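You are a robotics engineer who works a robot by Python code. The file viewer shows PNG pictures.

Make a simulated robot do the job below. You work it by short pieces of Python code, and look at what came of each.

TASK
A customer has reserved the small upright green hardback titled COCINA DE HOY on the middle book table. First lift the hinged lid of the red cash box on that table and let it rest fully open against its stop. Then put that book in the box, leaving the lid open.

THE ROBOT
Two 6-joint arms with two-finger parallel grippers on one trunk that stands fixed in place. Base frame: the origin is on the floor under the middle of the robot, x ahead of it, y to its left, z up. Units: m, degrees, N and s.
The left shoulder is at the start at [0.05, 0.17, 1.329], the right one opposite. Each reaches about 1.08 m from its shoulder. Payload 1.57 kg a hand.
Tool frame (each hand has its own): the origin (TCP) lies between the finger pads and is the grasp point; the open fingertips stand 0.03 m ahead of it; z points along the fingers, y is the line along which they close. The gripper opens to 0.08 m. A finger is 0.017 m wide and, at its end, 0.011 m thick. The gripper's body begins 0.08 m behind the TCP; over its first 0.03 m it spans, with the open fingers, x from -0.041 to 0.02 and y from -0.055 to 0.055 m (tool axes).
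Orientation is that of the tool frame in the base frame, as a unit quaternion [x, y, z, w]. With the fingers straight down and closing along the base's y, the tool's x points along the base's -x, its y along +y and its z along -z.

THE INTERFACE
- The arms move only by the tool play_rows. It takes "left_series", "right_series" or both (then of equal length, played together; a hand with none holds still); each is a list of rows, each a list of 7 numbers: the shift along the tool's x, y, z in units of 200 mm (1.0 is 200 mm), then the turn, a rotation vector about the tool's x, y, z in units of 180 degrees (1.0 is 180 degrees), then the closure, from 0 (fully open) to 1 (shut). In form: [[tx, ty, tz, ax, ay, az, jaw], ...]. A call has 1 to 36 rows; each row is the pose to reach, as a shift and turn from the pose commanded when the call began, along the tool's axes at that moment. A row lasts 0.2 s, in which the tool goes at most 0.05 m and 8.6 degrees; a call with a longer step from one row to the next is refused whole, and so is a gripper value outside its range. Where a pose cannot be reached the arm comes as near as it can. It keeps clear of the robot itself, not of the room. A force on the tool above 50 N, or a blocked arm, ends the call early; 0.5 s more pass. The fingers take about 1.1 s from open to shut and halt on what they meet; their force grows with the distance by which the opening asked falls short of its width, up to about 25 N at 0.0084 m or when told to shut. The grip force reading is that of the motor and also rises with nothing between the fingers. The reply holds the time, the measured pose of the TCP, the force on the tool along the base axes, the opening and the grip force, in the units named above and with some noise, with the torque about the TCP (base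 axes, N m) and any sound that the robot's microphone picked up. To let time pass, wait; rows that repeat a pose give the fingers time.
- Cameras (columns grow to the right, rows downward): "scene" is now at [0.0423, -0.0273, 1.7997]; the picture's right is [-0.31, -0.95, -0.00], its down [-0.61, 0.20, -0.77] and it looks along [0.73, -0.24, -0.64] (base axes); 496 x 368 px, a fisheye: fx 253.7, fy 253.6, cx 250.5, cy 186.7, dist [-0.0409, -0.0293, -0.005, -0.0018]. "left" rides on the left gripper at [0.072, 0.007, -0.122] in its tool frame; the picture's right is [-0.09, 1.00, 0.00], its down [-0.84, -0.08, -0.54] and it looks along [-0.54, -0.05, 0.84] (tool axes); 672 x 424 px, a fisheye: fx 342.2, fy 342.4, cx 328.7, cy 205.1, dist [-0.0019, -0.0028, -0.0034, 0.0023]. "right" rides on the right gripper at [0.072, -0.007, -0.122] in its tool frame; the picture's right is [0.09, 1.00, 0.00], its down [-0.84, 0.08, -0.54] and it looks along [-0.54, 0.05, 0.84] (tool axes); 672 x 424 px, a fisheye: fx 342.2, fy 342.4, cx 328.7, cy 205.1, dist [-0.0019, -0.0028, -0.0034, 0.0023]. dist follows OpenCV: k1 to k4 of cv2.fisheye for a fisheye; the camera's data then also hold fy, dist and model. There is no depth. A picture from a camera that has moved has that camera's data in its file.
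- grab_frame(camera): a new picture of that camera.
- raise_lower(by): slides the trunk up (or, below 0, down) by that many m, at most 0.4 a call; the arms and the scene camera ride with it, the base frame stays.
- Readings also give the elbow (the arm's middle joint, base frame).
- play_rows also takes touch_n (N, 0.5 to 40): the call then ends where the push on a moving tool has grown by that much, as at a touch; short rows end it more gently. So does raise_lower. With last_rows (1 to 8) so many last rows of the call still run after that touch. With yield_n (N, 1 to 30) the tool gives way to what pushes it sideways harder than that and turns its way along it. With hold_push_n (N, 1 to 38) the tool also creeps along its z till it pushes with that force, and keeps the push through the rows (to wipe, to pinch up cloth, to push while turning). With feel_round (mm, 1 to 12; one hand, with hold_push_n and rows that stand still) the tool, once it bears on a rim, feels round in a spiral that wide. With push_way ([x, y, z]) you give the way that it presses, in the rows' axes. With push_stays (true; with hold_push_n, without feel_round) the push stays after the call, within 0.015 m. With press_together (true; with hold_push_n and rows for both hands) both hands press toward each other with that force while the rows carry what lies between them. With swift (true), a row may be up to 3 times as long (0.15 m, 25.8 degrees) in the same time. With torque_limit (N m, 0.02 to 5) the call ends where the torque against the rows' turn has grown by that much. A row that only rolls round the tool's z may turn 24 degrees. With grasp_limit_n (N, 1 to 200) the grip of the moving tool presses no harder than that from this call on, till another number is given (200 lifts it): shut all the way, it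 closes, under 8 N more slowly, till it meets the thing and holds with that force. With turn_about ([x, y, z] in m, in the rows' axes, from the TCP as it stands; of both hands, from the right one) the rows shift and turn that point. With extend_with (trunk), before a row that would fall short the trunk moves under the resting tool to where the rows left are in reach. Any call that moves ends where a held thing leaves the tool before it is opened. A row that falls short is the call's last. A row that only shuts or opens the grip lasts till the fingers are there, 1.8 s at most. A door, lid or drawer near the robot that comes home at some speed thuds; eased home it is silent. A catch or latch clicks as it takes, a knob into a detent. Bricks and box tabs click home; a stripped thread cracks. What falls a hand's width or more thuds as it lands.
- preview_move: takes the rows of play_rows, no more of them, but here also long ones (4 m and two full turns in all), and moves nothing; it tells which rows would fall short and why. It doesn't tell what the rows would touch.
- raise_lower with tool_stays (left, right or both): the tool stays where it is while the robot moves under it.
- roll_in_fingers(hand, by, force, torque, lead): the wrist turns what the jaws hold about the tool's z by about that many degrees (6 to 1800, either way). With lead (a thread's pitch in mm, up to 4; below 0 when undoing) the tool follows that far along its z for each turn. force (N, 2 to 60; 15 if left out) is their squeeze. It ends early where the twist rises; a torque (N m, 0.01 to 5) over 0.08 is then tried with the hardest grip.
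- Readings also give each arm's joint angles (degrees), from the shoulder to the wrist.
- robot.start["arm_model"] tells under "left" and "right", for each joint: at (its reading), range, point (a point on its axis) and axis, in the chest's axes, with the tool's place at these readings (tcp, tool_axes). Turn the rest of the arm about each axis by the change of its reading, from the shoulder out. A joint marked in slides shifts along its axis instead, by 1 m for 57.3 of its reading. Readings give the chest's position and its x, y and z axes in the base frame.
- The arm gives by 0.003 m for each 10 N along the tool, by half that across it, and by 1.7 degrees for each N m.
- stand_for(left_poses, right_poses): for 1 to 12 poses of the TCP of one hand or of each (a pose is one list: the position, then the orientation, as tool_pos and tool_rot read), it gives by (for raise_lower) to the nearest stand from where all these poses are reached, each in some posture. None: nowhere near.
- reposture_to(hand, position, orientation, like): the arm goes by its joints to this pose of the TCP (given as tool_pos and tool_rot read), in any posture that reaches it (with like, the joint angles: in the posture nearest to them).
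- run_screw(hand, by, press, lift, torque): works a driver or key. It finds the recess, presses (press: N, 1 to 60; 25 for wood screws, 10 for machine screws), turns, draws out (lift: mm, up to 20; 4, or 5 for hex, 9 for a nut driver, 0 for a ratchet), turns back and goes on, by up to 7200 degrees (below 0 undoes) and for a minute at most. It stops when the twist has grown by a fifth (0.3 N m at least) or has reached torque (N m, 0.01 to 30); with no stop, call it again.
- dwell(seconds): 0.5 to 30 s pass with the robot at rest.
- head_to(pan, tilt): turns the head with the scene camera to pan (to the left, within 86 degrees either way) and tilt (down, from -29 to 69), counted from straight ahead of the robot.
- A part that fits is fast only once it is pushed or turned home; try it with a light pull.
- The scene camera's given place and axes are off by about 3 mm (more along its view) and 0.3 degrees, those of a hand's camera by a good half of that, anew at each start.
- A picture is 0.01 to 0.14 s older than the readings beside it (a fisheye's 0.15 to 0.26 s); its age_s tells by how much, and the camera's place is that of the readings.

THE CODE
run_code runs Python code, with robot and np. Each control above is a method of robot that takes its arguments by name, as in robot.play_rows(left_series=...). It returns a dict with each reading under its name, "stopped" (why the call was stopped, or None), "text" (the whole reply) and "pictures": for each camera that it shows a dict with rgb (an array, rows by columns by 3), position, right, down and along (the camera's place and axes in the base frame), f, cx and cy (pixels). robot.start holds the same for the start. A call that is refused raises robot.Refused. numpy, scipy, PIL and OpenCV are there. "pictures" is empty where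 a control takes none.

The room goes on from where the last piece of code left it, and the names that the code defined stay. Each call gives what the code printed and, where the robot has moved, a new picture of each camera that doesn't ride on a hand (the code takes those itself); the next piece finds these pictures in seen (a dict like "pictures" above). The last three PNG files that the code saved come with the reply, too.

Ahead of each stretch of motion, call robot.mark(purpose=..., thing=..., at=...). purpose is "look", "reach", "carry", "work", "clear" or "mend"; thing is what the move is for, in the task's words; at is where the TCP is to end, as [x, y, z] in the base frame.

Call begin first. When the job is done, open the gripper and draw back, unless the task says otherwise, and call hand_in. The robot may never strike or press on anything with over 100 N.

Request:
begin()

```text
The code runs in /workdir/runs/start0.
t: 0.0
left_tool_pos: [0.7931, 0.1696, 1.107]
left_tool_rot: [0.0, 1.0, 0.0, 0.001]
left_ft_force: [-0.1, 0.5, 0.8]
left_ft_torque: [0.0, 0.0, 0.02]
left_grip_width: 0.0802
left_grip_force: 0.1
left_joint angles: [0.0, 0.0, 9.3, 10.3, 0.0, -90.0, 0.0]
left_elbow: [0.6949, 0.1683, 1.3289]
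right_tool_pos: [0.6301, -0.5019, 1.1074]
right_tool_rot: [0.0, 1.0, -0.001, 0.0]
right_ft_force: [0.2, -1.0, -0.6]
right_ft_torque: [-0.01, 0.0, 0.0]
right_grip_width: 0.08
right_grip_force: 0.1
right_joint angles: [29.8, 0.0, 7.9, 7.4, 0.0, -90.0, -29.8]
right_elbow: [0.5405, -0.4517, 1.3318]
trunk travel left (down, up): [-0.834, 0.136]
chest position: [0.0006, 0.0002, 1.3278]
chest axes: [[1.0, 0.0, -0.0007], [0.0, 1.0, 0.0005], [0.0007, -0.0005, 1.0]]
head pan, tilt: [-18.1, 39.7]
at 0 s; pictures: scene
```

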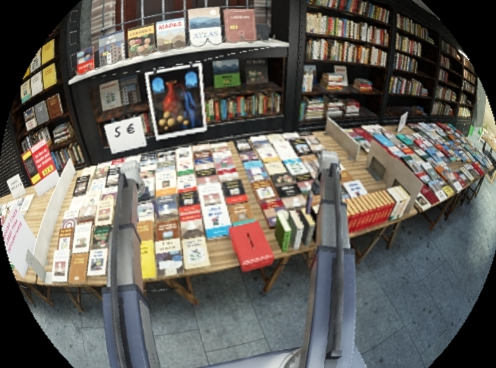

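```python
from PIL import Image
import cv2, json
print(robot.start.keys())
print(robot.start['text'])
print(json.dumps(robot.start['arm_model'],default=lambda o:o.tolist()))
P={}
for c in ['scene','left','right']:
    r=robot.grab_frame(camera=c)
    p=r['pictures'][c]; P[c]=p
    print({k:v for k,v in p.items() if k!='rgb'})
    im=Image.fromarray(p['rgb'])
    if c=='scene':
        im=im.crop((190,150,400,300)).resize((1260,900),Image.BICUBIC)
    else: im=im.resize((1344,848),Image.BICUBIC)
    im.save(c+'.png')
```

```text
dict_keys(['stopped', 'text', 't', 'left_tool_pos', 'left_tool_rot', 'left_ft_force', 'left_ft_torque', 'left_grip_width', 'left_grip_force', 'left_joint angles', 'left_elbow', 'right_tool_pos', 'right_tool_rot', 'right_ft_force', 'right_ft_torque', 'right_grip_width', 'right_grip_force', 'right_joint angles', 'right_elbow', 'trunk travel left (down, up)', 'chest position', 'chest axes', 'head pan, tilt', 'pictures', 'arm_model'])
t: 0.0
left_tool_pos: [0.7931, 0.1696, 1.107]
left_tool_rot: [0.0, 1.0, 0.0, 0.001]
left_ft_force: [-0.1, 0.5, 0.8]
left_ft_torque: [0.0, 0.0, 0.02]
left_grip_width: 0.0802
left_grip_force: 0.1
left_joint angles: [0.0, 0.0, 9.3, 10.3, 0.0, -90.0, 0.0]
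left_elbow: [0.6949, 0.1683, 1.3289]
right_tool_pos: [0.6301, -0.5019, 1.1074]
right_tool_rot: [0.0, 1.0, -0.001, 0.0]
right_ft_force: [0.2, -1.0, -0.6]
right_ft_torque: [-0.01, 0.0, 0.0]
right_grip_width: 0.08
right_grip_force: 0.1
right_joint angles: [29.8, 0.0, 7.9, 7.4, 0.0, -90.0, -29.8]
right_elbow: [0.5405, -0.4517, 1.3318]
trunk travel left (down, up): [-0.834, 0.136]
chest position: [0.0006, 0.0002, 1.3278]
chest axes: [[1.0, 0.0, -0.0007], [0.0, 1.0, 0.0005], [0.0007, -0.0005, 1.0]]
head pan, tilt: [-18.1, 39.7]
{"left": {"at": [0.0, 0.0, 9.29, 10.33, 0.0, -90.0, 0.0], "range": [[-107.0, 107.0], [0.0, 0.0], [0.0, 14.0], [0.0, 14.0], [-164.0, 164.0], [-115.0, 115.0], [-172.0, 172.0]], "point": [[0.0491, 0.1706, -0.1094], [0.049, 0.1706, 0.0006], [0.4912, 0.1706, 0.001], [0.6916, 0.1706, 0.0011], [0.6916, 0.1706, 0.0011], [0.7916, 0.1706, 0.0012], [0.7916, 0.1706, -0.0638]], "axis": [[-0.0007, 0.0005, 1.0], [0.0, 0.0, 0.0], [1.0, 0.0, 0.0007], [1.0, 0.0, 0.0007], [-1.0, 0.0, -0.0007], [0.0, -1.0, 0.0004], [-0.0007, 0.0004, 1.0]], "slides": [false, false, true, true, false, false, false], "tcp": [0.7917, 0.1705, -0.2188], "tool_axes": [[-1.0, 0.0, -0.0007], [0.0, 1.0, -0.0004], [0.0007, -0.0004, -1.0]]}, "right": {"at": [29.78, 0.0, 7.92, 7.39, -0.02, -89.95, -29.77], "range": [[-107.0, 107.0], [0.0, 0.0], [0.0, 14.0], [0.0, 14.0], [-164.0, 164.0], [-115.0, 115.0], [-172.0, 172.0]], "point": [[0.0491, -0.1694, -0.1092], [0.049, -0.1694, 0.0008], [0.4121, -0.3772, 0.0012], [0.5414, -0.4512, 0.0013], [0.5414, -0.4512, 0.0013], [0.6282, -0.5008, 0.0014], [0.6283, -0.5009, -0.0636]], "axis": [[0.0007, -0.0005, -1.0], [0.0, 0.0, 0.0], [0.8679, -0.4967, 0.0009], [0.8679, -0.4967, 0.0009], [0.8679, -0.4967, 0.0009], [-0.4967, -0.8679, 0.0004], [0.0013, -0.0012, -1.0]], "slides":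 [false, false, true, true, false, false, false], "tcp": [0.6285, -0.5011, -0.2186], "tool_axes": [[-1.0, 0.0001, -0.0013], [0.0001, 1.0, -0.0012], [0.0013, -0.0012, -1.0]]}}
{'position': array([ 0.0423, -0.0273,  1.7997]), 'right': array([-3.115e-01, -9.502e-01, -2.000e-04]), 'down': array([-0.6071,  0.1992, -0.7693]), 'along': array([ 0.7311, -0.2395, -0.6389]), 'f': 253.7, 'cx': 250.5, 'cy': 186.7, 'fy': 253.6, 'dist': array([-0.0409, -0.0293, -0.005 , -0.0018]), 'model': 'fisheye', 'age_s': 0.194}
{'position': array([0.7211, 0.1755, 1.2281]), 'right': array([9.120e-02, 9.959e-01, 1.000e-04]), 'down': array([ 0.8361, -0.0767,  0.5432]), 'along': array([ 0.5409, -0.0495, -0.8396]), 'f': 342.2, 'cx': 328.7, 'cy': 205.1, 'fy': 342.4, 'dist': array([-0.0019, -0.0028, -0.0034,  0.0023]), 'model': 'fisheye', 'age_s': 0.214}
{'position': array([ 0.559 , -0.5095,  1.2292]), 'right': array([-0.0922,  0.9958, -0.0014]), 'down': array([0.8374, 0.0783, 0.5409]), 'along': array([ 0.5387,  0.0487, -0.8411]), 'f': 342.2, 'cx': 328.7, 'cy': 205.1, 'fy': 342.4, 'dist': array([-0.0019, -0.0028, -0.0034,  0.0023]), 'model': 'fisheye', 'age_s': 0.221}
at 0 s; pictures: scene.png, left.png, right.png
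```

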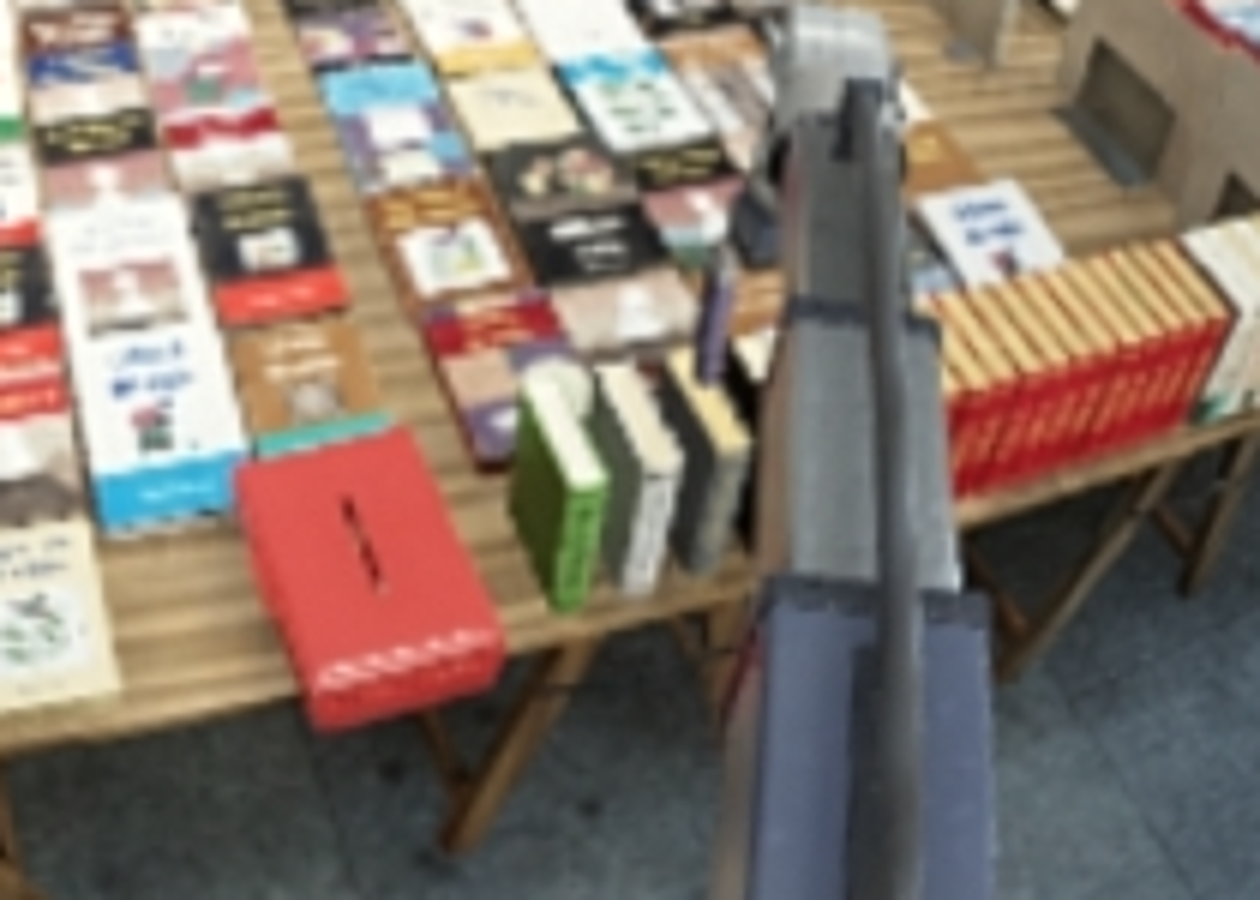

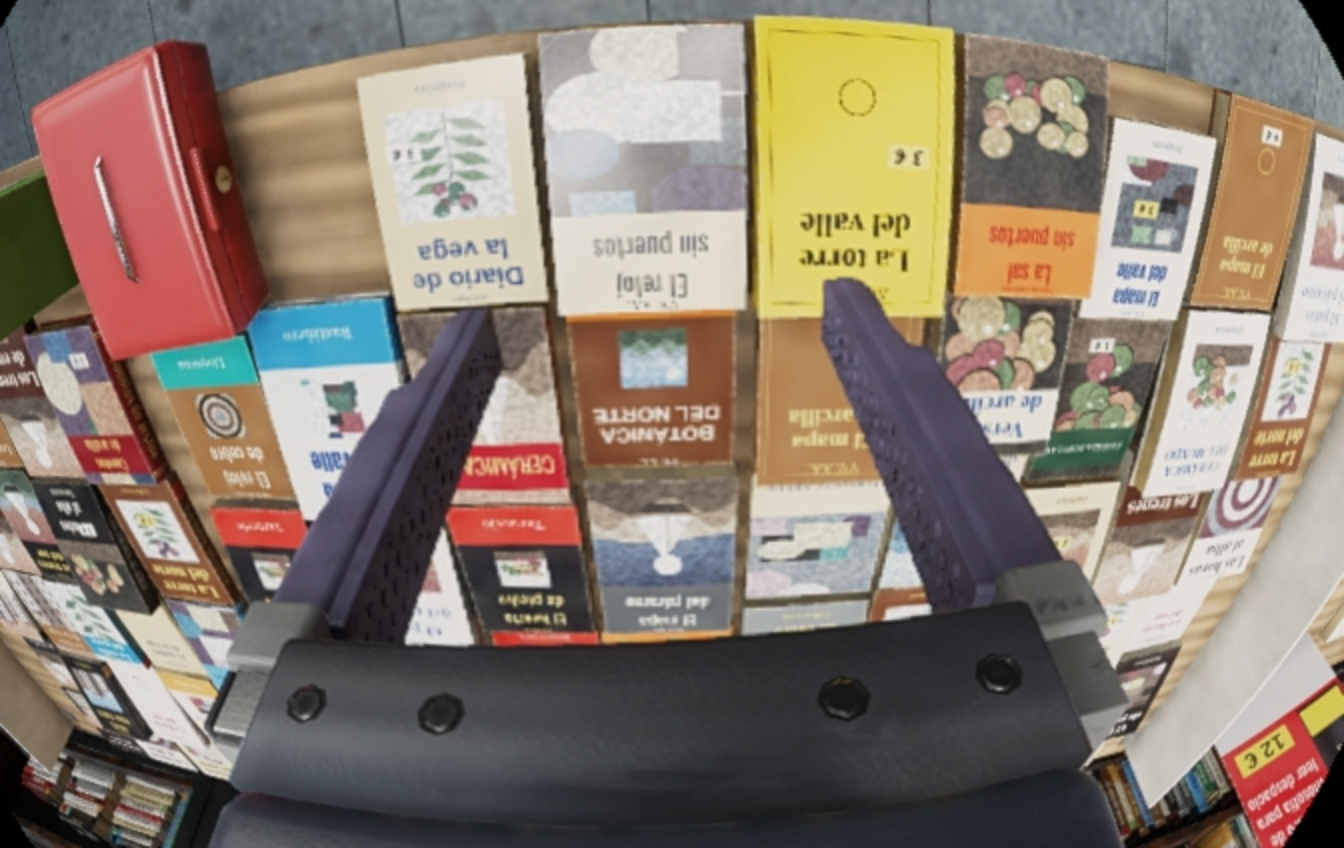

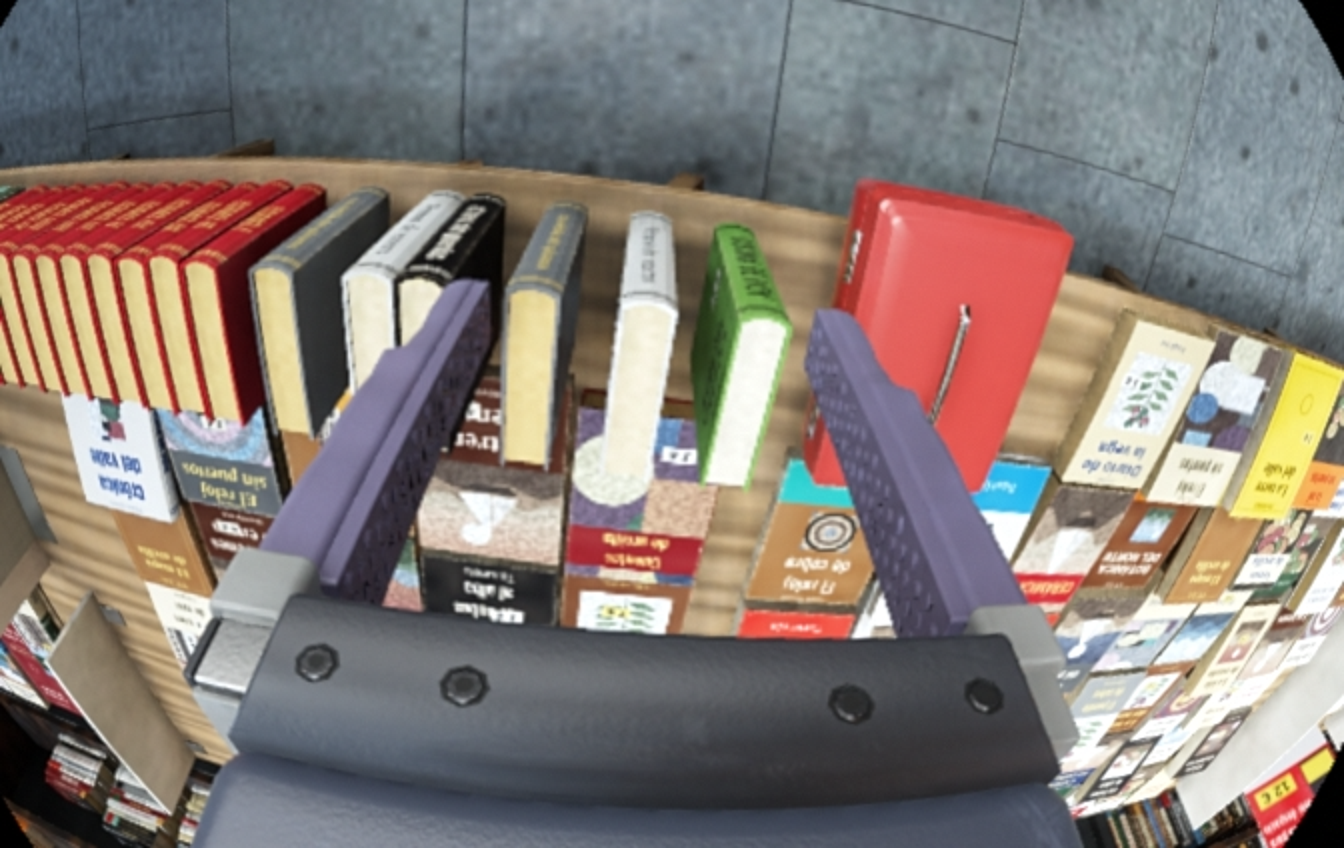

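```python
from scipy.spatial.transform import Rotation as Rot
from PIL import ImageDraw
def grab(c,n=6):
    ps=[robot.grab_frame(camera=c)['pictures'][c] for i in range(n)]
    p=dict(ps[-1])
    p['rgb']=np.mean([q['rgb'].astype(float) for q in ps],0).round().astype(np.uint8)
    for k in ['position','right','down','along']:
        p[k]=np.mean([q[k] for q in ps],0)
    return p
def ray(p,u,v):
    x=(u-p['cx'])/p['f']; y=(v-p['cy'])/p['fy']
    td=np.hypot(x,y); th=td; k=p['dist']
    for i in range(30):
        f=th*(1+k[0]*th**2+k[1]*th**4+k[2]*th**6+k[3]*th**8)-td
        df=1+3*k[0]*th**2+5*k[1]*th**4+7*k[2]*th**6+9*k[3]*th**8
        th-=f/df
    s=np.sin(th)/max(td,1e-9)
    d=x*s*p['right']+y*s*p['down']+np.cos(th)*p['along']
    return d/np.linalg.norm(d)
def proj(p,X):
    X=np.asarray(X,float); d=X-p['position']
    x=d@p['right']; y=d@p['down']; z=d@p['along']
    r=np.hypot(x,y); th=np.arctan2(r,z); k=p['dist']
    td=th*(1+k[0]*th**2+k[1]*th**4+k[2]*th**6+k[3]*th**8)
    return np.stack([p['cx']+p['f']*td*x/np.maximum(r,1e-9),p['cy']+p['fy']*td*y/np.maximum(r,1e-9)],-1)
def tri(obs):
    A=np.zeros((3,3)); b=np.zeros(3)
    for p,u,v in obs:
        d=ray(p,u,v); M=np.eye(3)-np.outer(d,d); A+=M; b+=M@p['position']
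    X=np.linalg.solve(A,b)
    return X.round(4),[ (proj(p,X)-[u,v]).round(1).tolist() for p,u,v in obs]
def onz(p,u,v,z):
    d=ray(p,u,v); return (p['position']+d*(z-p['position'][2])/d[2]).round(4)
def zoom(p,box,s,name,pts=None,lines=None,step=10):
    x0,y0,x1,y1=box
    im=Image.fromarray(p['rgb']).crop(box).resize(((x1-x0)*s,(y1-y0)*s),Image.BICUBIC)
    d=ImageDraw.Draw(im)
    T=lambda u,v:((u-x0+.5)*s,(v-y0+.5)*s)
    for u in range((x0//step+1)*step,x1,step):
        a=T(u,y0)[0]; d.line([(a,0),(a,8)],fill='yellow'); d.text((a-8,10),str(u),fill='yellow')
        for v in range((y0//step+1)*step,y1,step):
            a,b=T(u,v); d.ellipse([a-1,b-1,a+1,b+1],fill='cyan')
    for v in range((y0//step+1)*step,y1,step):
        b=T(x0,v)[1]; d.line([(0,b),(8,b)],fill='yellow'); d.text((10,b-5),str(v),fill='yellow')
    if pts is not None:
        for X in pts:
            a,b=T(*proj(p,X)); d.ellipse([a-3,b-3,a+3,b+3],outline='lime')
    if lines is not None:
        for A,B in lines:
            L=proj(p,np.linspace(A,B,12)); d.line([T(*q) for q in L],fill='lime')
    im.save(name)
P0={c:grab(c) for c in ['scene','left','right']}
zoom(P0['left'],(0,10,160,190),6,'a.png')
zoom(P0['right'],(330,80,550,260),6,'b.png')
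zoom(P0['scene'],(220,195,320,280),12,'c.png')
```

```text
at 0 s; pictures: a.png, b.png, c.png
```

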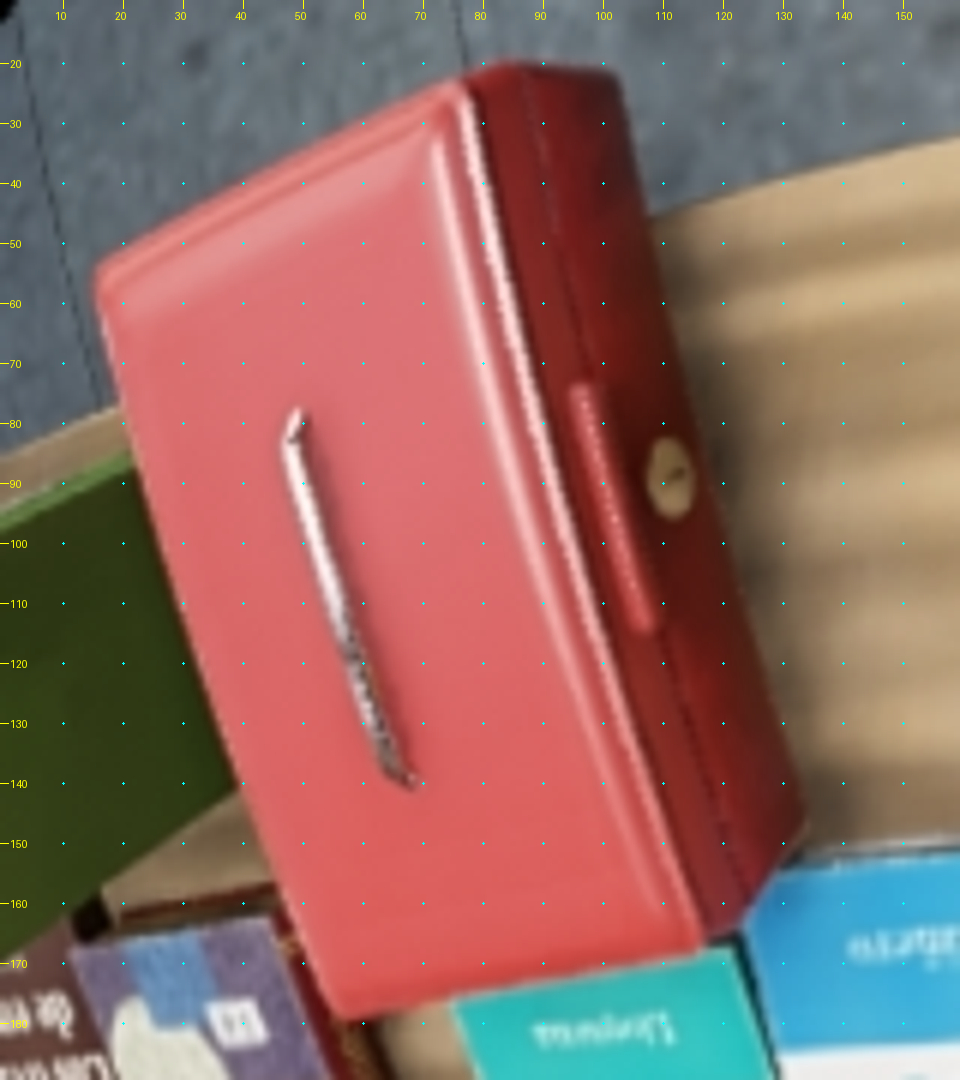

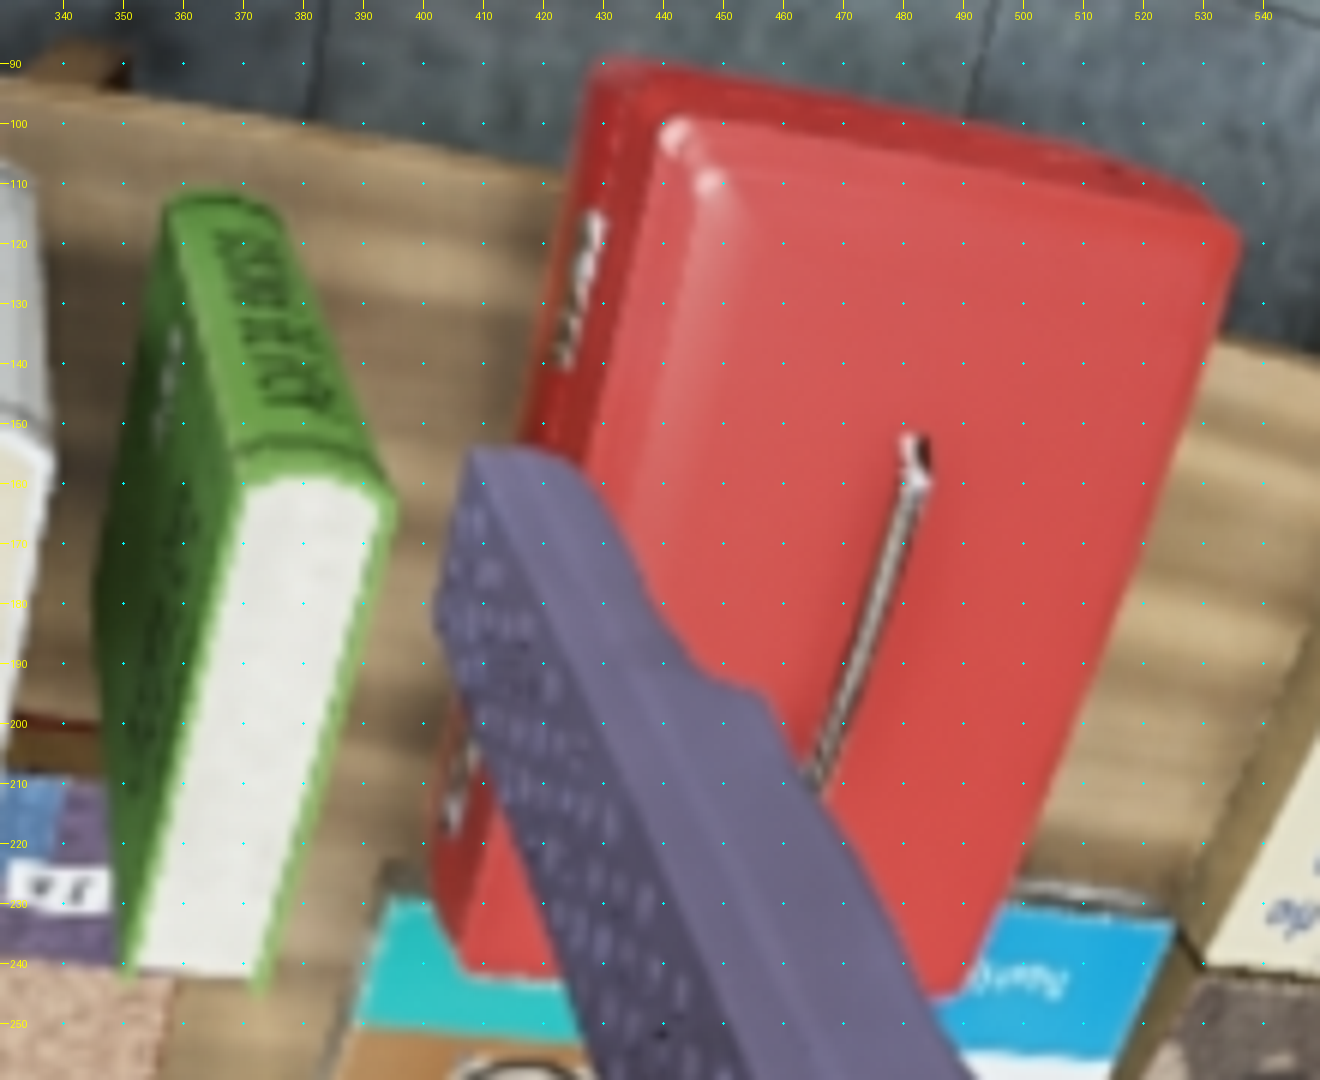

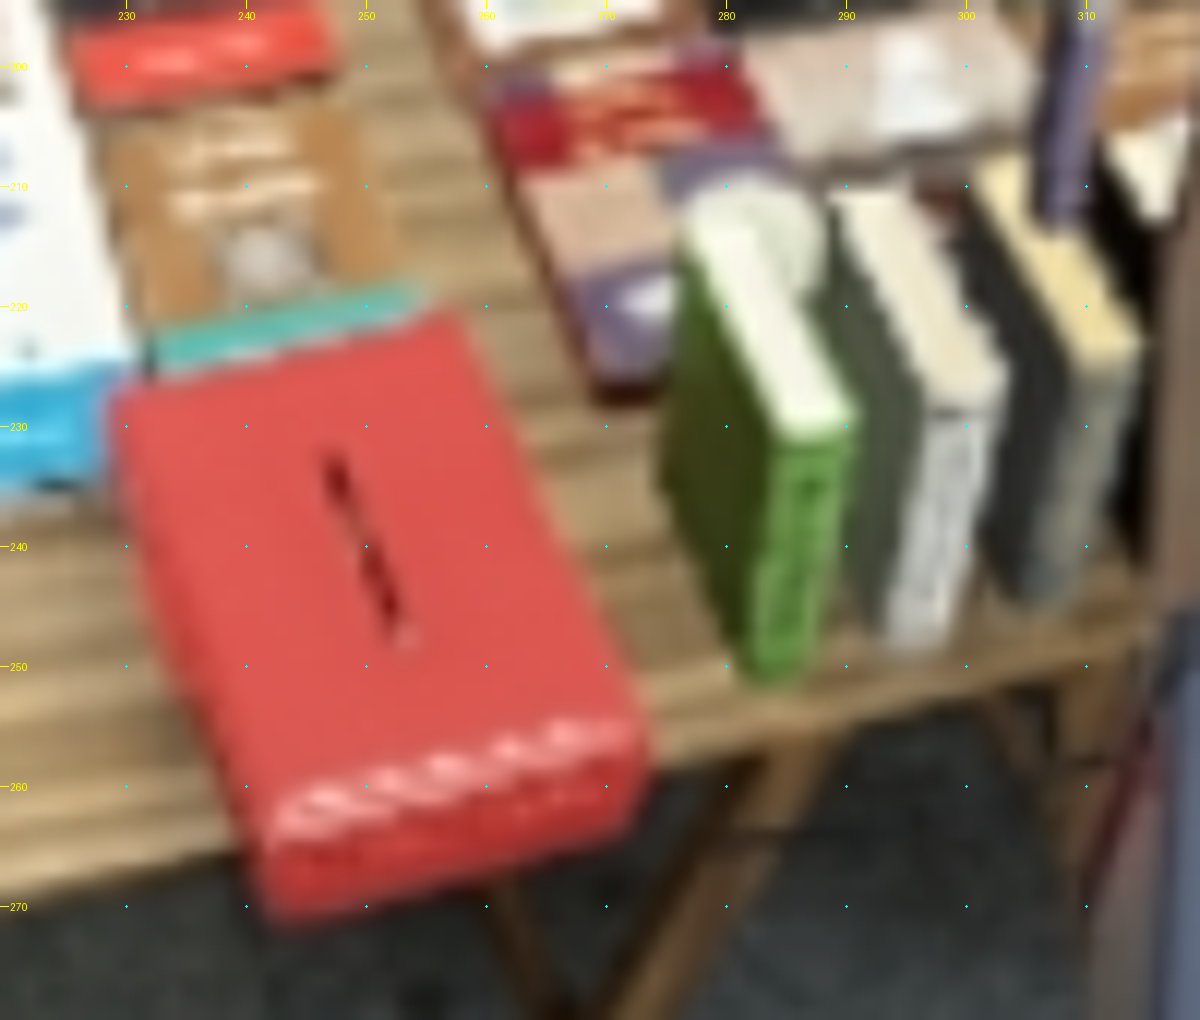

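```python
L,Rr,S=P0['left'],P0['right'],P0['scene']
print('handle near foot',tri([(L,49.5,78),(Rr,481.5,152.5)]))
print('handle near top',tri([(L,47.5,83),(Rr,482.8,159.5)]))
print('lid near-left',tri([(L,76.5,24),(Rr,535.5,119),(S,242,263.5)]))
print('lid near-right',tri([(L,16,55),(Rr,441,101),(S,273.3,256)]))
print('lid far-right',tri([(L,56.5,179),(Rr,407.5,241.5),(S,257.5,220.5)]))
print('lid far-left',tri([(L,116.5,167),(Rr,489,245.5),(S,229,227.5)]))
print('book top far left',tri([(Rr,373,244.5),(S,276,213)]))
print('book top near mid',tri([(Rr,382,158.5),(S,287.5,231.5)]))
print('book bottom near mid',tri([(Rr,367,111.5),(S,284,251.8)]))
print('sticker',tri([(L,39,179),(Rr,339.5,227.5)]))
zoom(P0['right'],(340,100,400,250),7,'b.png')
im=Image.open('b.png').rotate(90,expand=True); im.save('b.png')
zoom(P0['right'],(500,130,672,280),6,'a.png')
zoom(P0['left'],(150,0,400,170),5,'c.png')
```

```text
handle near foot (array([ 0.7225, -0.2688,  0.7957]), [[-0.1, 1.0], [0.4, -1.0]])
handle near top (array([ 0.7293, -0.268 ,  0.8043]), [[-0.1, 1.3], [0.5, -1.3]])
lid near-left (array([ 0.6608, -0.1889,  0.7957]), [[-2.3, 3.2], [1.1, 3.0], [0.1, 1.8]])
lid near-right (array([ 0.6601, -0.3464,  0.7932]), [[-0.7, 2.6], [1.9, 1.2], [0.5, 1.0]])
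lid far-right (array([ 0.9014, -0.3473,  0.7943]), [[-1.1, 1.8], [-0.5, 2.1], [-0.1, 1.4]])
lid far-left (array([ 0.9003, -0.1895,  0.7941]), [[-1.3, 2.4], [-0.1, 1.6], [-0.1, 1.4]])
book top far left (array([ 0.8406, -0.4255,  0.8876]), [[0.1, 4.7], [0.4, 1.1]])
book top near mid (array([ 0.7165, -0.4343,  0.8835]), [[0.8, 2.8], [0.4, 0.5]])
book bottom near mid (array([ 0.7131, -0.4343,  0.7204]), [[1.4, 2.9], [0.7, 0.6]])
sticker (array([ 0.9109, -0.4583,  0.747 ]), [[-0.1, 0.6], [0.2, -0.7]])
at 0 s; pictures: b.png, a.png, c.png
```

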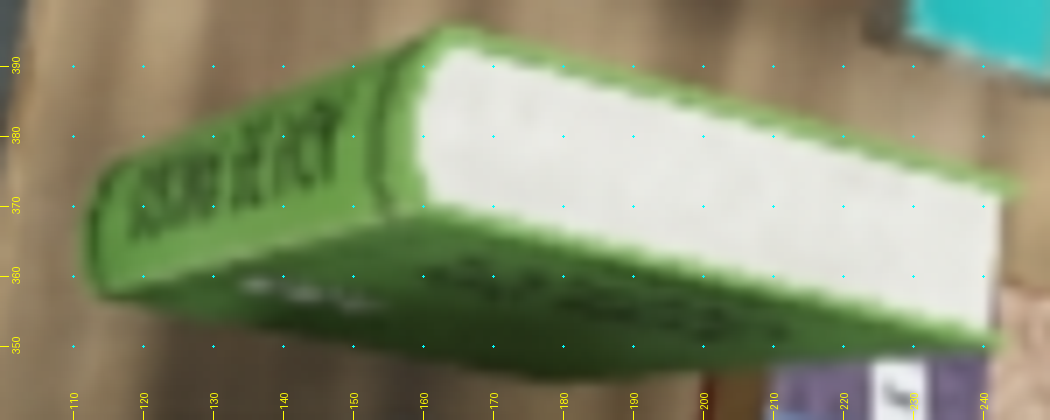

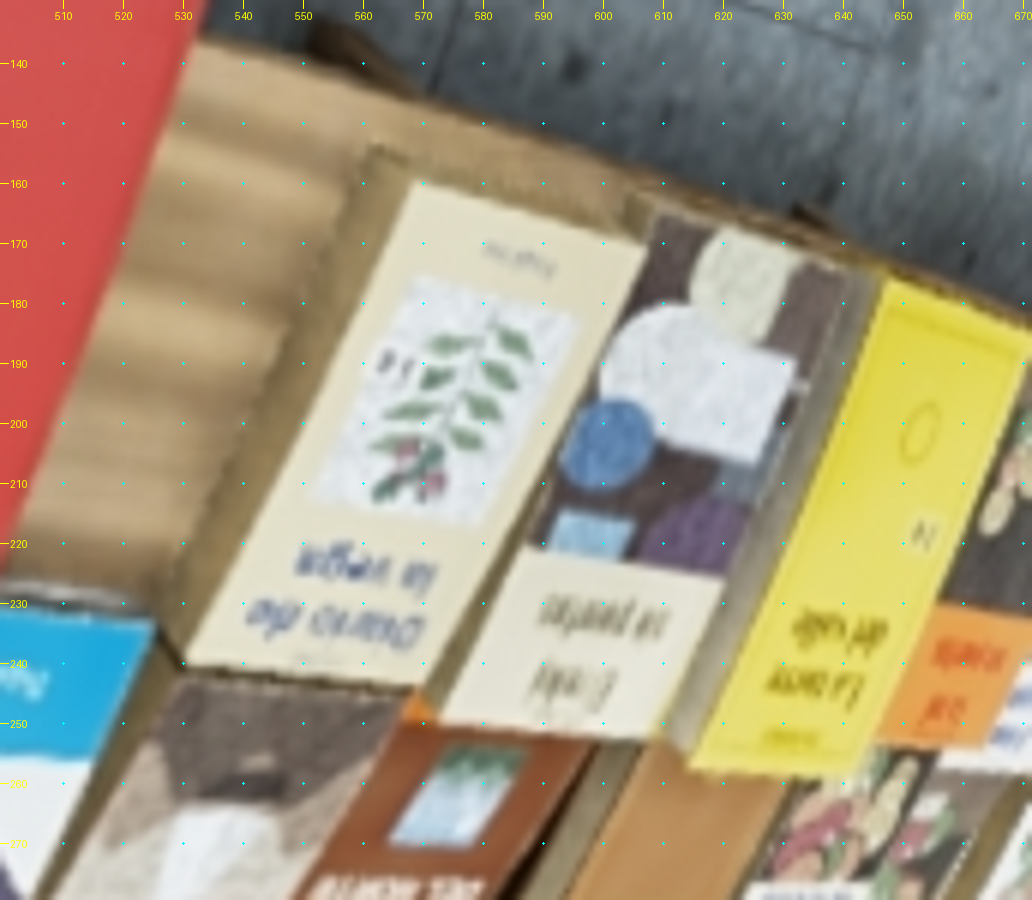

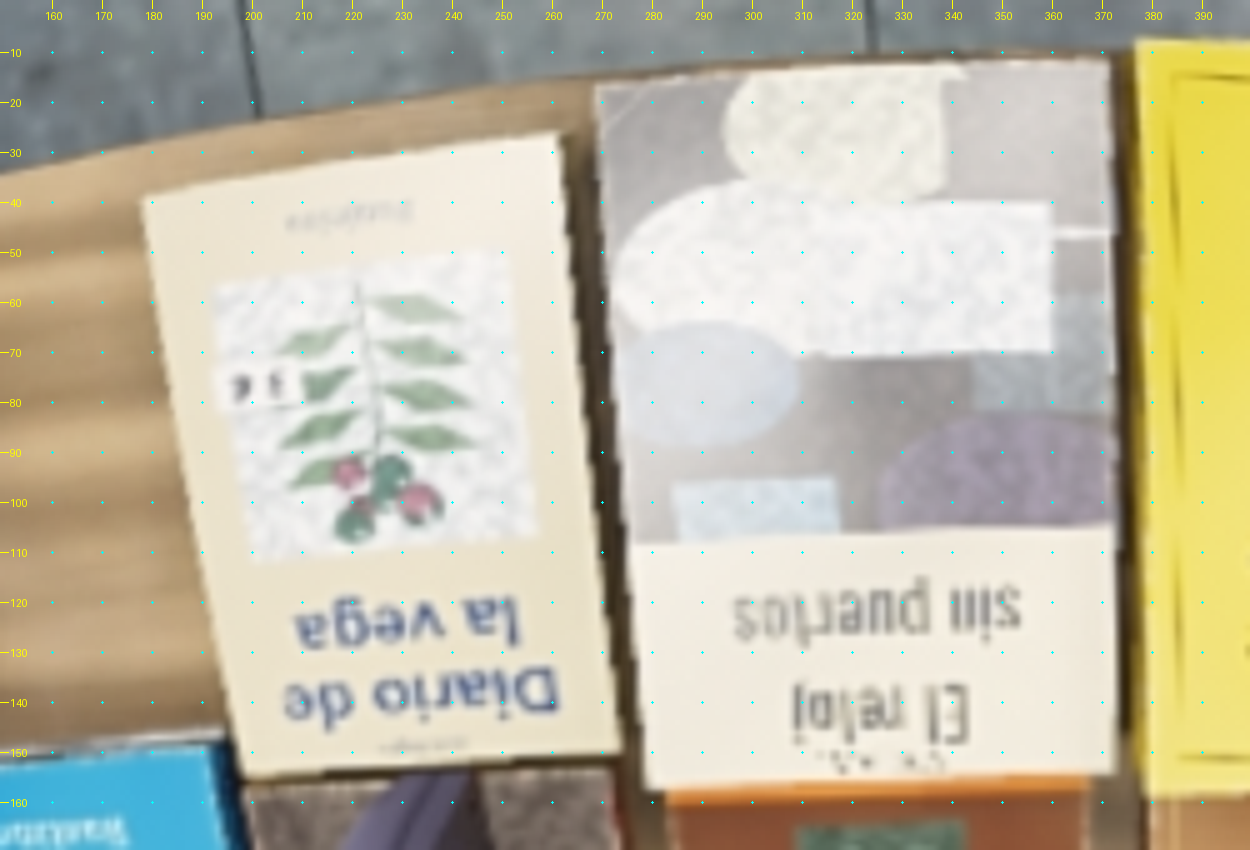

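```python
r=robot.preview_move(right_series=[[0,0,0.2*i,0,0,0,0] for i in range(1,9)])
print(r)
r=robot.preview_move(right_series=[[0,0,0.2*i,0,0,0,0] for i in range(1,9)],left_series=[[0,0,0.2*i,0,0,0,0] for i in range(1,9)])
print(r['text'])
r=robot.preview_move(left_series=[[0,0,0,0.04*i,0,0,0] for i in range(1,9)])
print(r['text'])
r=robot.preview_move(right_series=[[0,0,0.2*i,0,0,0,0] for i in range(1,9)],left_series=[[0,0,0,0,0,0,0] for i in range(1,9)])
print(r['text'])
print(robot.stand_for(right_poses=[[0.775,-0.434,0.87,0,1,0,0]]))
```

```text
{'stopped': None, 'text': "right hand would fall short: row 1, 2, 3, 4, 5, 6, 7, 8 (row 1: the arm can't take that pose from this posture; short by 0.039 m and 0.0 degrees; no clear posture reaches the last pose from here; with extend_with the robot looks for a place from which the rows are in reach)", 'right hand would fall short': "row 1, 2, 3, 4, 5, 6, 7, 8 (row 1: the arm can't take that pose from this posture; short by 0.039 m and 0.0 degrees; no clear posture reaches the last pose from here; with extend_with the robot looks for a place from which the rows are in reach)", 'pictures': {}}
left hand would fall short: row 1, 2, 3, 4, 5, 6, 7, 8 (row 1: the arm can't take that pose from this posture; short by 0.039 m and 0.0 degrees; no clear posture reaches the last pose from here; with extend_with the robot looks for a place from which the rows are in reach)
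right hand would fall short: row 1, 2, 3, 4, 5, 6, 7, 8 (row 1: the arm can't take that pose from this posture; short by 0.039 m and 0.0 degrees; no clear posture reaches the last pose from here; with extend_with the robot looks for a place from which the rows are in reach)
left hand would fall short: row 2, 3, 4, 5, 6, 7, 8 (row 2: the arm can't take that pose from this posture; short by 0.001 m and 7.0 degrees; no clear posture reaches the last pose from here; with extend_with the robot looks for a place from which the rows are in reach)
right hand would fall short: row 1, 2, 3, 4, 5, 6, 7, 8 (row 1: the arm can't take that pose from this posture; short by 0.039 m and 0.0 degrees; no clear posture reaches the last pose from here; with extend_with the robot looks for a place from which the rows are in reach)
{'stopped': None, 'text': 'by: None', 'by': None, 'pictures': {}}
at 0 s; pictures: scene
```

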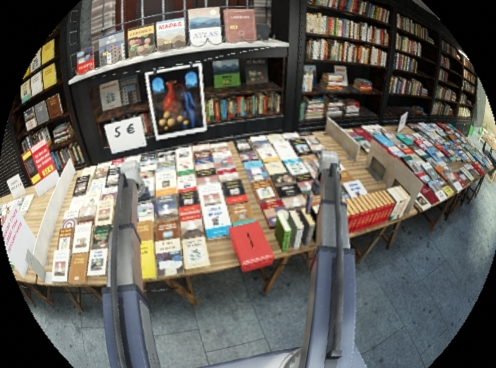

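```python
for z in [0.88,0.885,0.89]:
    print(z,[onz(Rr,*q,z).tolist() for q in [(374,244.5),(349.3,242.5),(395.8,164),(367.5,160),(382,157.5)]])
print('table',tri([(L,178,39),(Rr,568.5,160)]),tri([(L,198,155),(Rr,530.5,240)]))
for z in [0.71,0.72,0.73]:
    print(z,'cream bottom',onz(Rr,561.5,153.5,z),'edge',onz(L,110,45,z),onz(L,155,33,z),onz(Rr,534,136,z),onz(Rr,420,108,z),onz(S,222,268.5,z),'box bottom',onz(L,102.5,22,z),onz(L,134,147,z))
def ony(p,u,v,y):
    d=ray(p,u,v); return (p['position']+d*(y-p['position'][1])/d[1]).round(4)
def onx(p,u,v,x):
    d=ray(p,u,v); return (p['position']+d*(x-p['position'][0])/d[0]).round(4)
print('seam',[ony(L,*q,-0.187) for q in [(87,24),(93,55),(115,130),(123,158)]])
print('lock',[ony(L,*q,-0.185) for q in [(111.3,89.3),(110.5,82.3),(112,96)]])
print('lip',[ony(L,*q,-0.18) for q in [(97,73.3),(107,115)]])
print('hinge',[ony(Rr,*q,-0.351) for q in [(429,115),(423.5,141),(404.5,218)]])
zoom(P0['right'],(240,90,400,260),6,'b.png')
for dz in [0.003,0.006,0.012]:
    print(robot.preview_move(right_series=[[0,0,dz/0.2,0,0,0,0]])['text'])
```

```text
0.88 [[0.8388, -0.4238, 0.88], [0.8382, -0.457, 0.88], [0.7198, -0.4179, 0.88], [0.7183, -0.4512, 0.88], [0.7135, -0.4353, 0.88]]
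0.885 [[0.8348, -0.425, 0.885], [0.8342, -0.4577, 0.885], [0.7175, -0.4193, 0.885], [0.7161, -0.4521, 0.885], [0.7113, -0.4363, 0.885]]
0.89 [[0.8308, -0.4263, 0.89], [0.8302, -0.4585, 0.89], [0.7152, -0.4206, 0.89], [0.7138, -0.4529, 0.89], [0.7091, -0.4374, 0.89]]
table (array([ 0.7291, -0.0452,  0.7419]), [[-0.1, 0.6], [0.2, -0.4]]) (array([ 0.9172, -0.0557,  0.7435]), [[-0.0, -0.1], [-0.0, 0.1]])
0.71 cream bottom [ 0.7308 -0.0401  0.71  ] edge [ 0.7049 -0.1894  0.71  ] [ 0.7091 -0.0977  0.71  ] [ 0.7081 -0.1215  0.71  ] [ 0.6948 -0.3515  0.71  ] [ 0.7247 -0.1007  0.71  ] box bottom [ 0.661  -0.1954  0.71  ] [ 0.8968 -0.1974  0.71  ]
0.72 cream bottom [ 0.7275 -0.0491  0.72  ] edge [ 0.7053 -0.1824  0.72  ] [ 0.7094 -0.0924  0.72  ] [ 0.7052 -0.1289  0.72  ] [ 0.6922 -0.3545  0.72  ] [ 0.7185 -0.1     0.72  ] box bottom [ 0.6621 -0.1883  0.72  ] [ 0.8934 -0.1902  0.72  ]
0.73 cream bottom [ 0.7242 -0.0582  0.73  ] edge [ 0.7056 -0.1753  0.73  ] [ 0.7096 -0.0871  0.73  ] [ 0.7024 -0.1364  0.73  ] [ 0.6896 -0.3575  0.73  ] [ 0.7122 -0.0993  0.73  ] box bottom [ 0.6633 -0.1811  0.73  ] [ 0.89  -0.183  0.73 ]
seam [array([ 0.6605, -0.187 ,  0.765 ]), array([ 0.7125, -0.187 ,  0.7663]), array([ 0.8433, -0.187 ,  0.7626]), array([ 0.8934, -0.187 ,  0.7663])]
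lock [array([ 0.778, -0.185,  0.743]), array([ 0.7664, -0.185 ,  0.7401]), array([ 0.7889, -0.185 ,  0.746 ])]
lip [array([ 0.7427, -0.18  ,  0.7763]), array([ 0.8115, -0.18  ,  0.7802])]
hinge [array([ 0.6903, -0.351 ,  0.76  ]), array([ 0.7319, -0.351 ,  0.7605]), array([ 0.8748, -0.351 ,  0.7581])]
every row is in reach
right hand would fall short: row 1 (row 1: the arm can't take that pose from this posture; short by 0.006 m and 0.0 degrees; no clear posture reaches the last pose from here; with extend_with the robot looks for a place from which the rows are in reach)
right hand would fall short: row 1 (row 1: the arm can't take that pose from this posture; short by 0.012 m and 0.0 degrees; no clear posture reaches the last pose from here; with extend_with the robot looks for a place from which the rows are in reach)
at 0 s; pictures: scene, b.png
```

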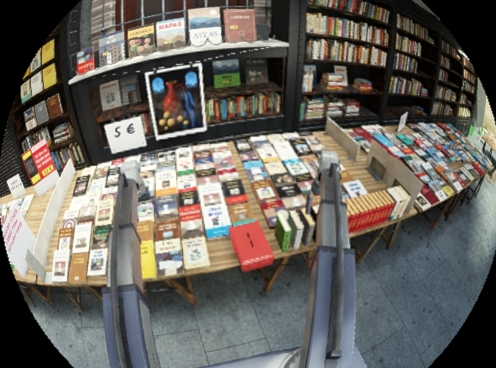

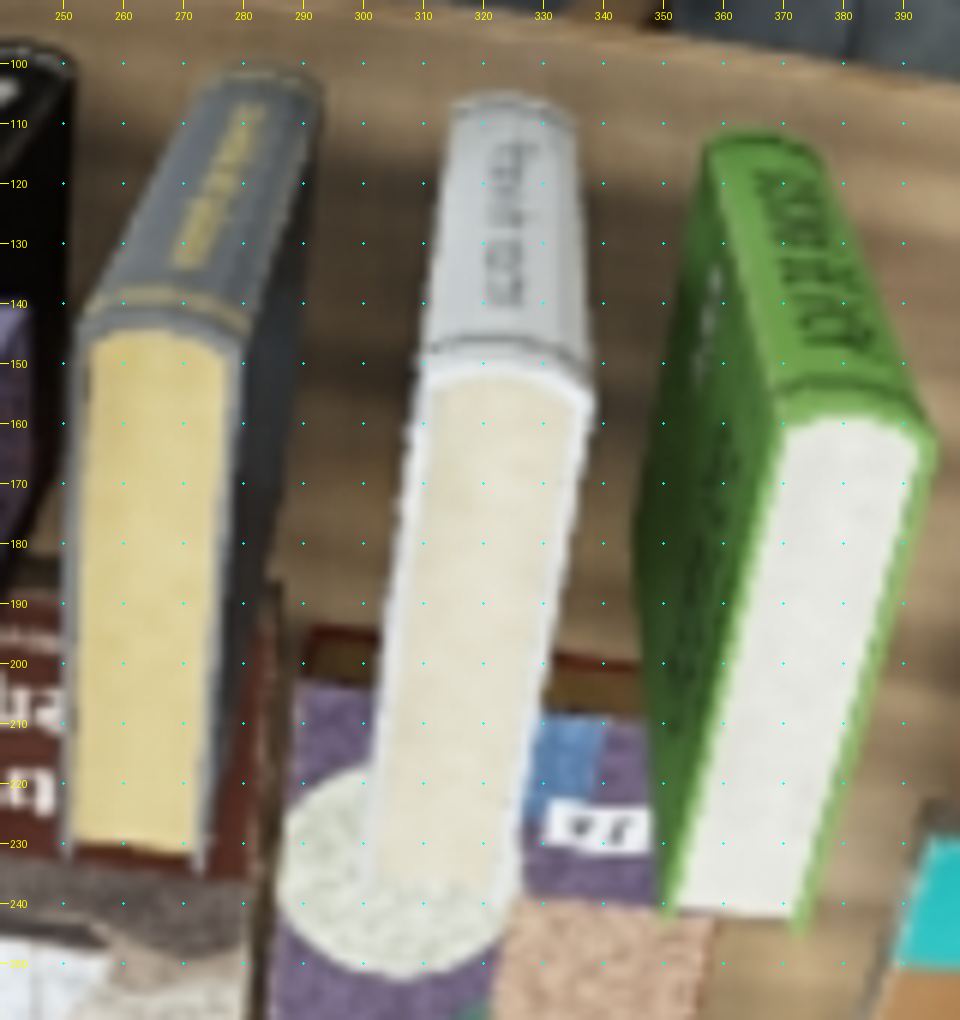

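```python
print('white',[onz(Rr,*q,0.885).tolist() for q in [(338.5,156),(324,239)]])
from scipy.spatial.transform import Slerp
LW=0.22
last=dict(robot.start)
cmd={h:[np.array(last[h+'_tool_pos']),Rot.from_quat(last[h+'_tool_rot']),0.0] for h in ['left','right']}
def Wz(h): return cmd[h][0][2]-LW*cmd[h][1].as_matrix()[2,2]
def rows(h,path):
    p0,R0,_=cmd[h]
    return [list(map(float,list(R0.inv().apply(p-p0)/0.2)+list((R0.inv()*R).as_rotvec()/np.pi)+[j])) for p,R,j in path]
def show(r):
    global last
    last=r
    print('stopped:',r['stopped']); print(r['text'])
def play(left=None,right=None,preview=False,**kw):
    a={}
    if left: a['left_series']=rows('left',left)
    if right: a['right_series']=rows('right',right)
    if preview:
        return robot.preview_move(**a)['text']
    r=robot.play_rows(**a,**kw)
    for h,pa in (('left',left),('right',right)):
        if pa:
            if r['stopped']: cmd[h]=[np.array(r[h+'_tool_pos']),Rot.from_quat(r[h+'_tool_rot']),pa[-1][2]]
            else: cmd[h]=[np.array(pa[-1][0]),pa[-1][1],pa[-1][2]]
    show(r); return r
def lift(by,**kw):
    z0=last['chest position'][2]
    r=robot.raise_lower(by=by,**kw)
    dz=r['chest position'][2]-z0 if r['stopped'] else by
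    for h in cmd: cmd[h][0]=cmd[h][0]+[0,0,dz]
    show(r); return r
def ease(t): return t*t*(3-2*t)
def glide(h,xy,R1,j1,n):
    p0,R0,j0=cmd[h]; W=Wz(h); sl=Slerp([0,1],Rot.concatenate([R0,R1])); out=[]
    for i in range(1,n+1):
        s=ease(i/n); R=sl(s); q=p0[:2]+(np.array(xy)-p0[:2])*s
        out.append((np.array([q[0],q[1],W+LW*R.as_matrix()[2,2]]),R,j0+(j1-j0)*s))
    return out
def Rzy(z,y):
    z=np.array(z,float); z/=np.linalg.norm(z); y=np.array(y,float); y-=z*(y@z); y/=np.linalg.norm(y)
    return Rot.from_matrix(np.stack([np.cross(y,z),y,z],1))
def Razel(az,el):
    a,e=np.radians([az,el]); dh=np.array([np.cos(a),np.sin(a),0]); up=np.array([0,0,1.])
    return Rzy(np.cos(e)*dh-np.sin(e)*up,-(np.sin(e)*dh+np.cos(e)*up))
def steps(h,path):
    pa=[cmd[h]]+path
    return max(np.linalg.norm(b[0]-a[0]) for a,b in zip(pa,pa[1:])),max(np.degrees((a[1].inv()*b[1]).magnitude()) for a,b in zip(pa,pa[1:]))
RL=Razel(-60,43)
tcpL=np.array([0.728,-0.135,0])-RL.apply([0,0.04,0.03])
pl=glide('left',tcpL[:2],RL,0,12)
RB=Rot.from_euler('z',-2.8,degrees=True)*Rot.from_quat([0,1,0,0])
pr=glide('right',[0.774,-0.4385],RB,0.275,12)
print(steps('left',pl),steps('right',pr),pl[-1][0])
t=play(pl,pr,preview=True); print(t)
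if 'every row' in t:
    robot.mark(purpose='reach',thing='green hardback COCINA DE HOY',at=[0.774,-0.4385,0.88])
    play(pl,pr)
    P1={c:grab(c) for c in ['scene','left','right']}
    zoom(P1['left'],(0,0,672,424),2,'a.png',step=50)
    zoom(P1['right'],(0,0,672,424),2,'b.png',step=50)
```

```text
white [[0.7144, -0.4847, 0.885], [0.8314, -0.4908, 0.885]]
(np.float64(0.04033053289798436), np.float64(6.844952387602197)) (np.float64(0.01947393561519885), np.float64(0.3470494735747452)) [ 0.73066966 -0.13962399  1.17695992]
every row is in reach
stopped: None
t: 3.3
left_tool_pos: [0.7313, -0.1398, 1.1763]
left_tool_rot: [-0.237, 0.887, -0.384, 0.102]
left_ft_force: [-0.2, -0.2, 0.3]
left_ft_torque: [0.03, 0.0, 0.01]
left_grip_width: 0.0802
left_grip_force: 0.0
left_joint angles: [-15.8, 0.0, 6.0, 6.9, 36.8, -58.6, 35.1]
left_elbow: [0.553, 0.027, 1.3281]
right_tool_pos: [0.7734, -0.4396, 1.1076]
right_tool_rot: [0.022, 1.0, 0.002, 0.0]
right_ft_force: [0.6, -0.9, -0.6]
right_ft_torque: [-0.03, 0.0, 0.01]
right_grip_width: 0.0581
right_grip_force: 0.1
right_joint angles: [20.5, 0.0, 10.9, 10.4, 0.3, -90.2, -17.9]
right_elbow: [0.681, -0.4045, 1.3288]
left joints allow a turn about the tool's z of: [200.0, -130.0]
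right joints allow a turn about the tool's z of: [190.0, -150.0]
trunk travel left (down, up): [-0.834, 0.136]
chest position: [0.0006, -0.0001, 1.3277]
chest axes: [[1.0, 0.0, -0.0007], [0.0, 1.0, 0.0007], [0.0007, -0.0007, 1.0]]
head pan, tilt: [-18.1, 39.7]
at 3 s; pictures: scene, a.png, b.png
```

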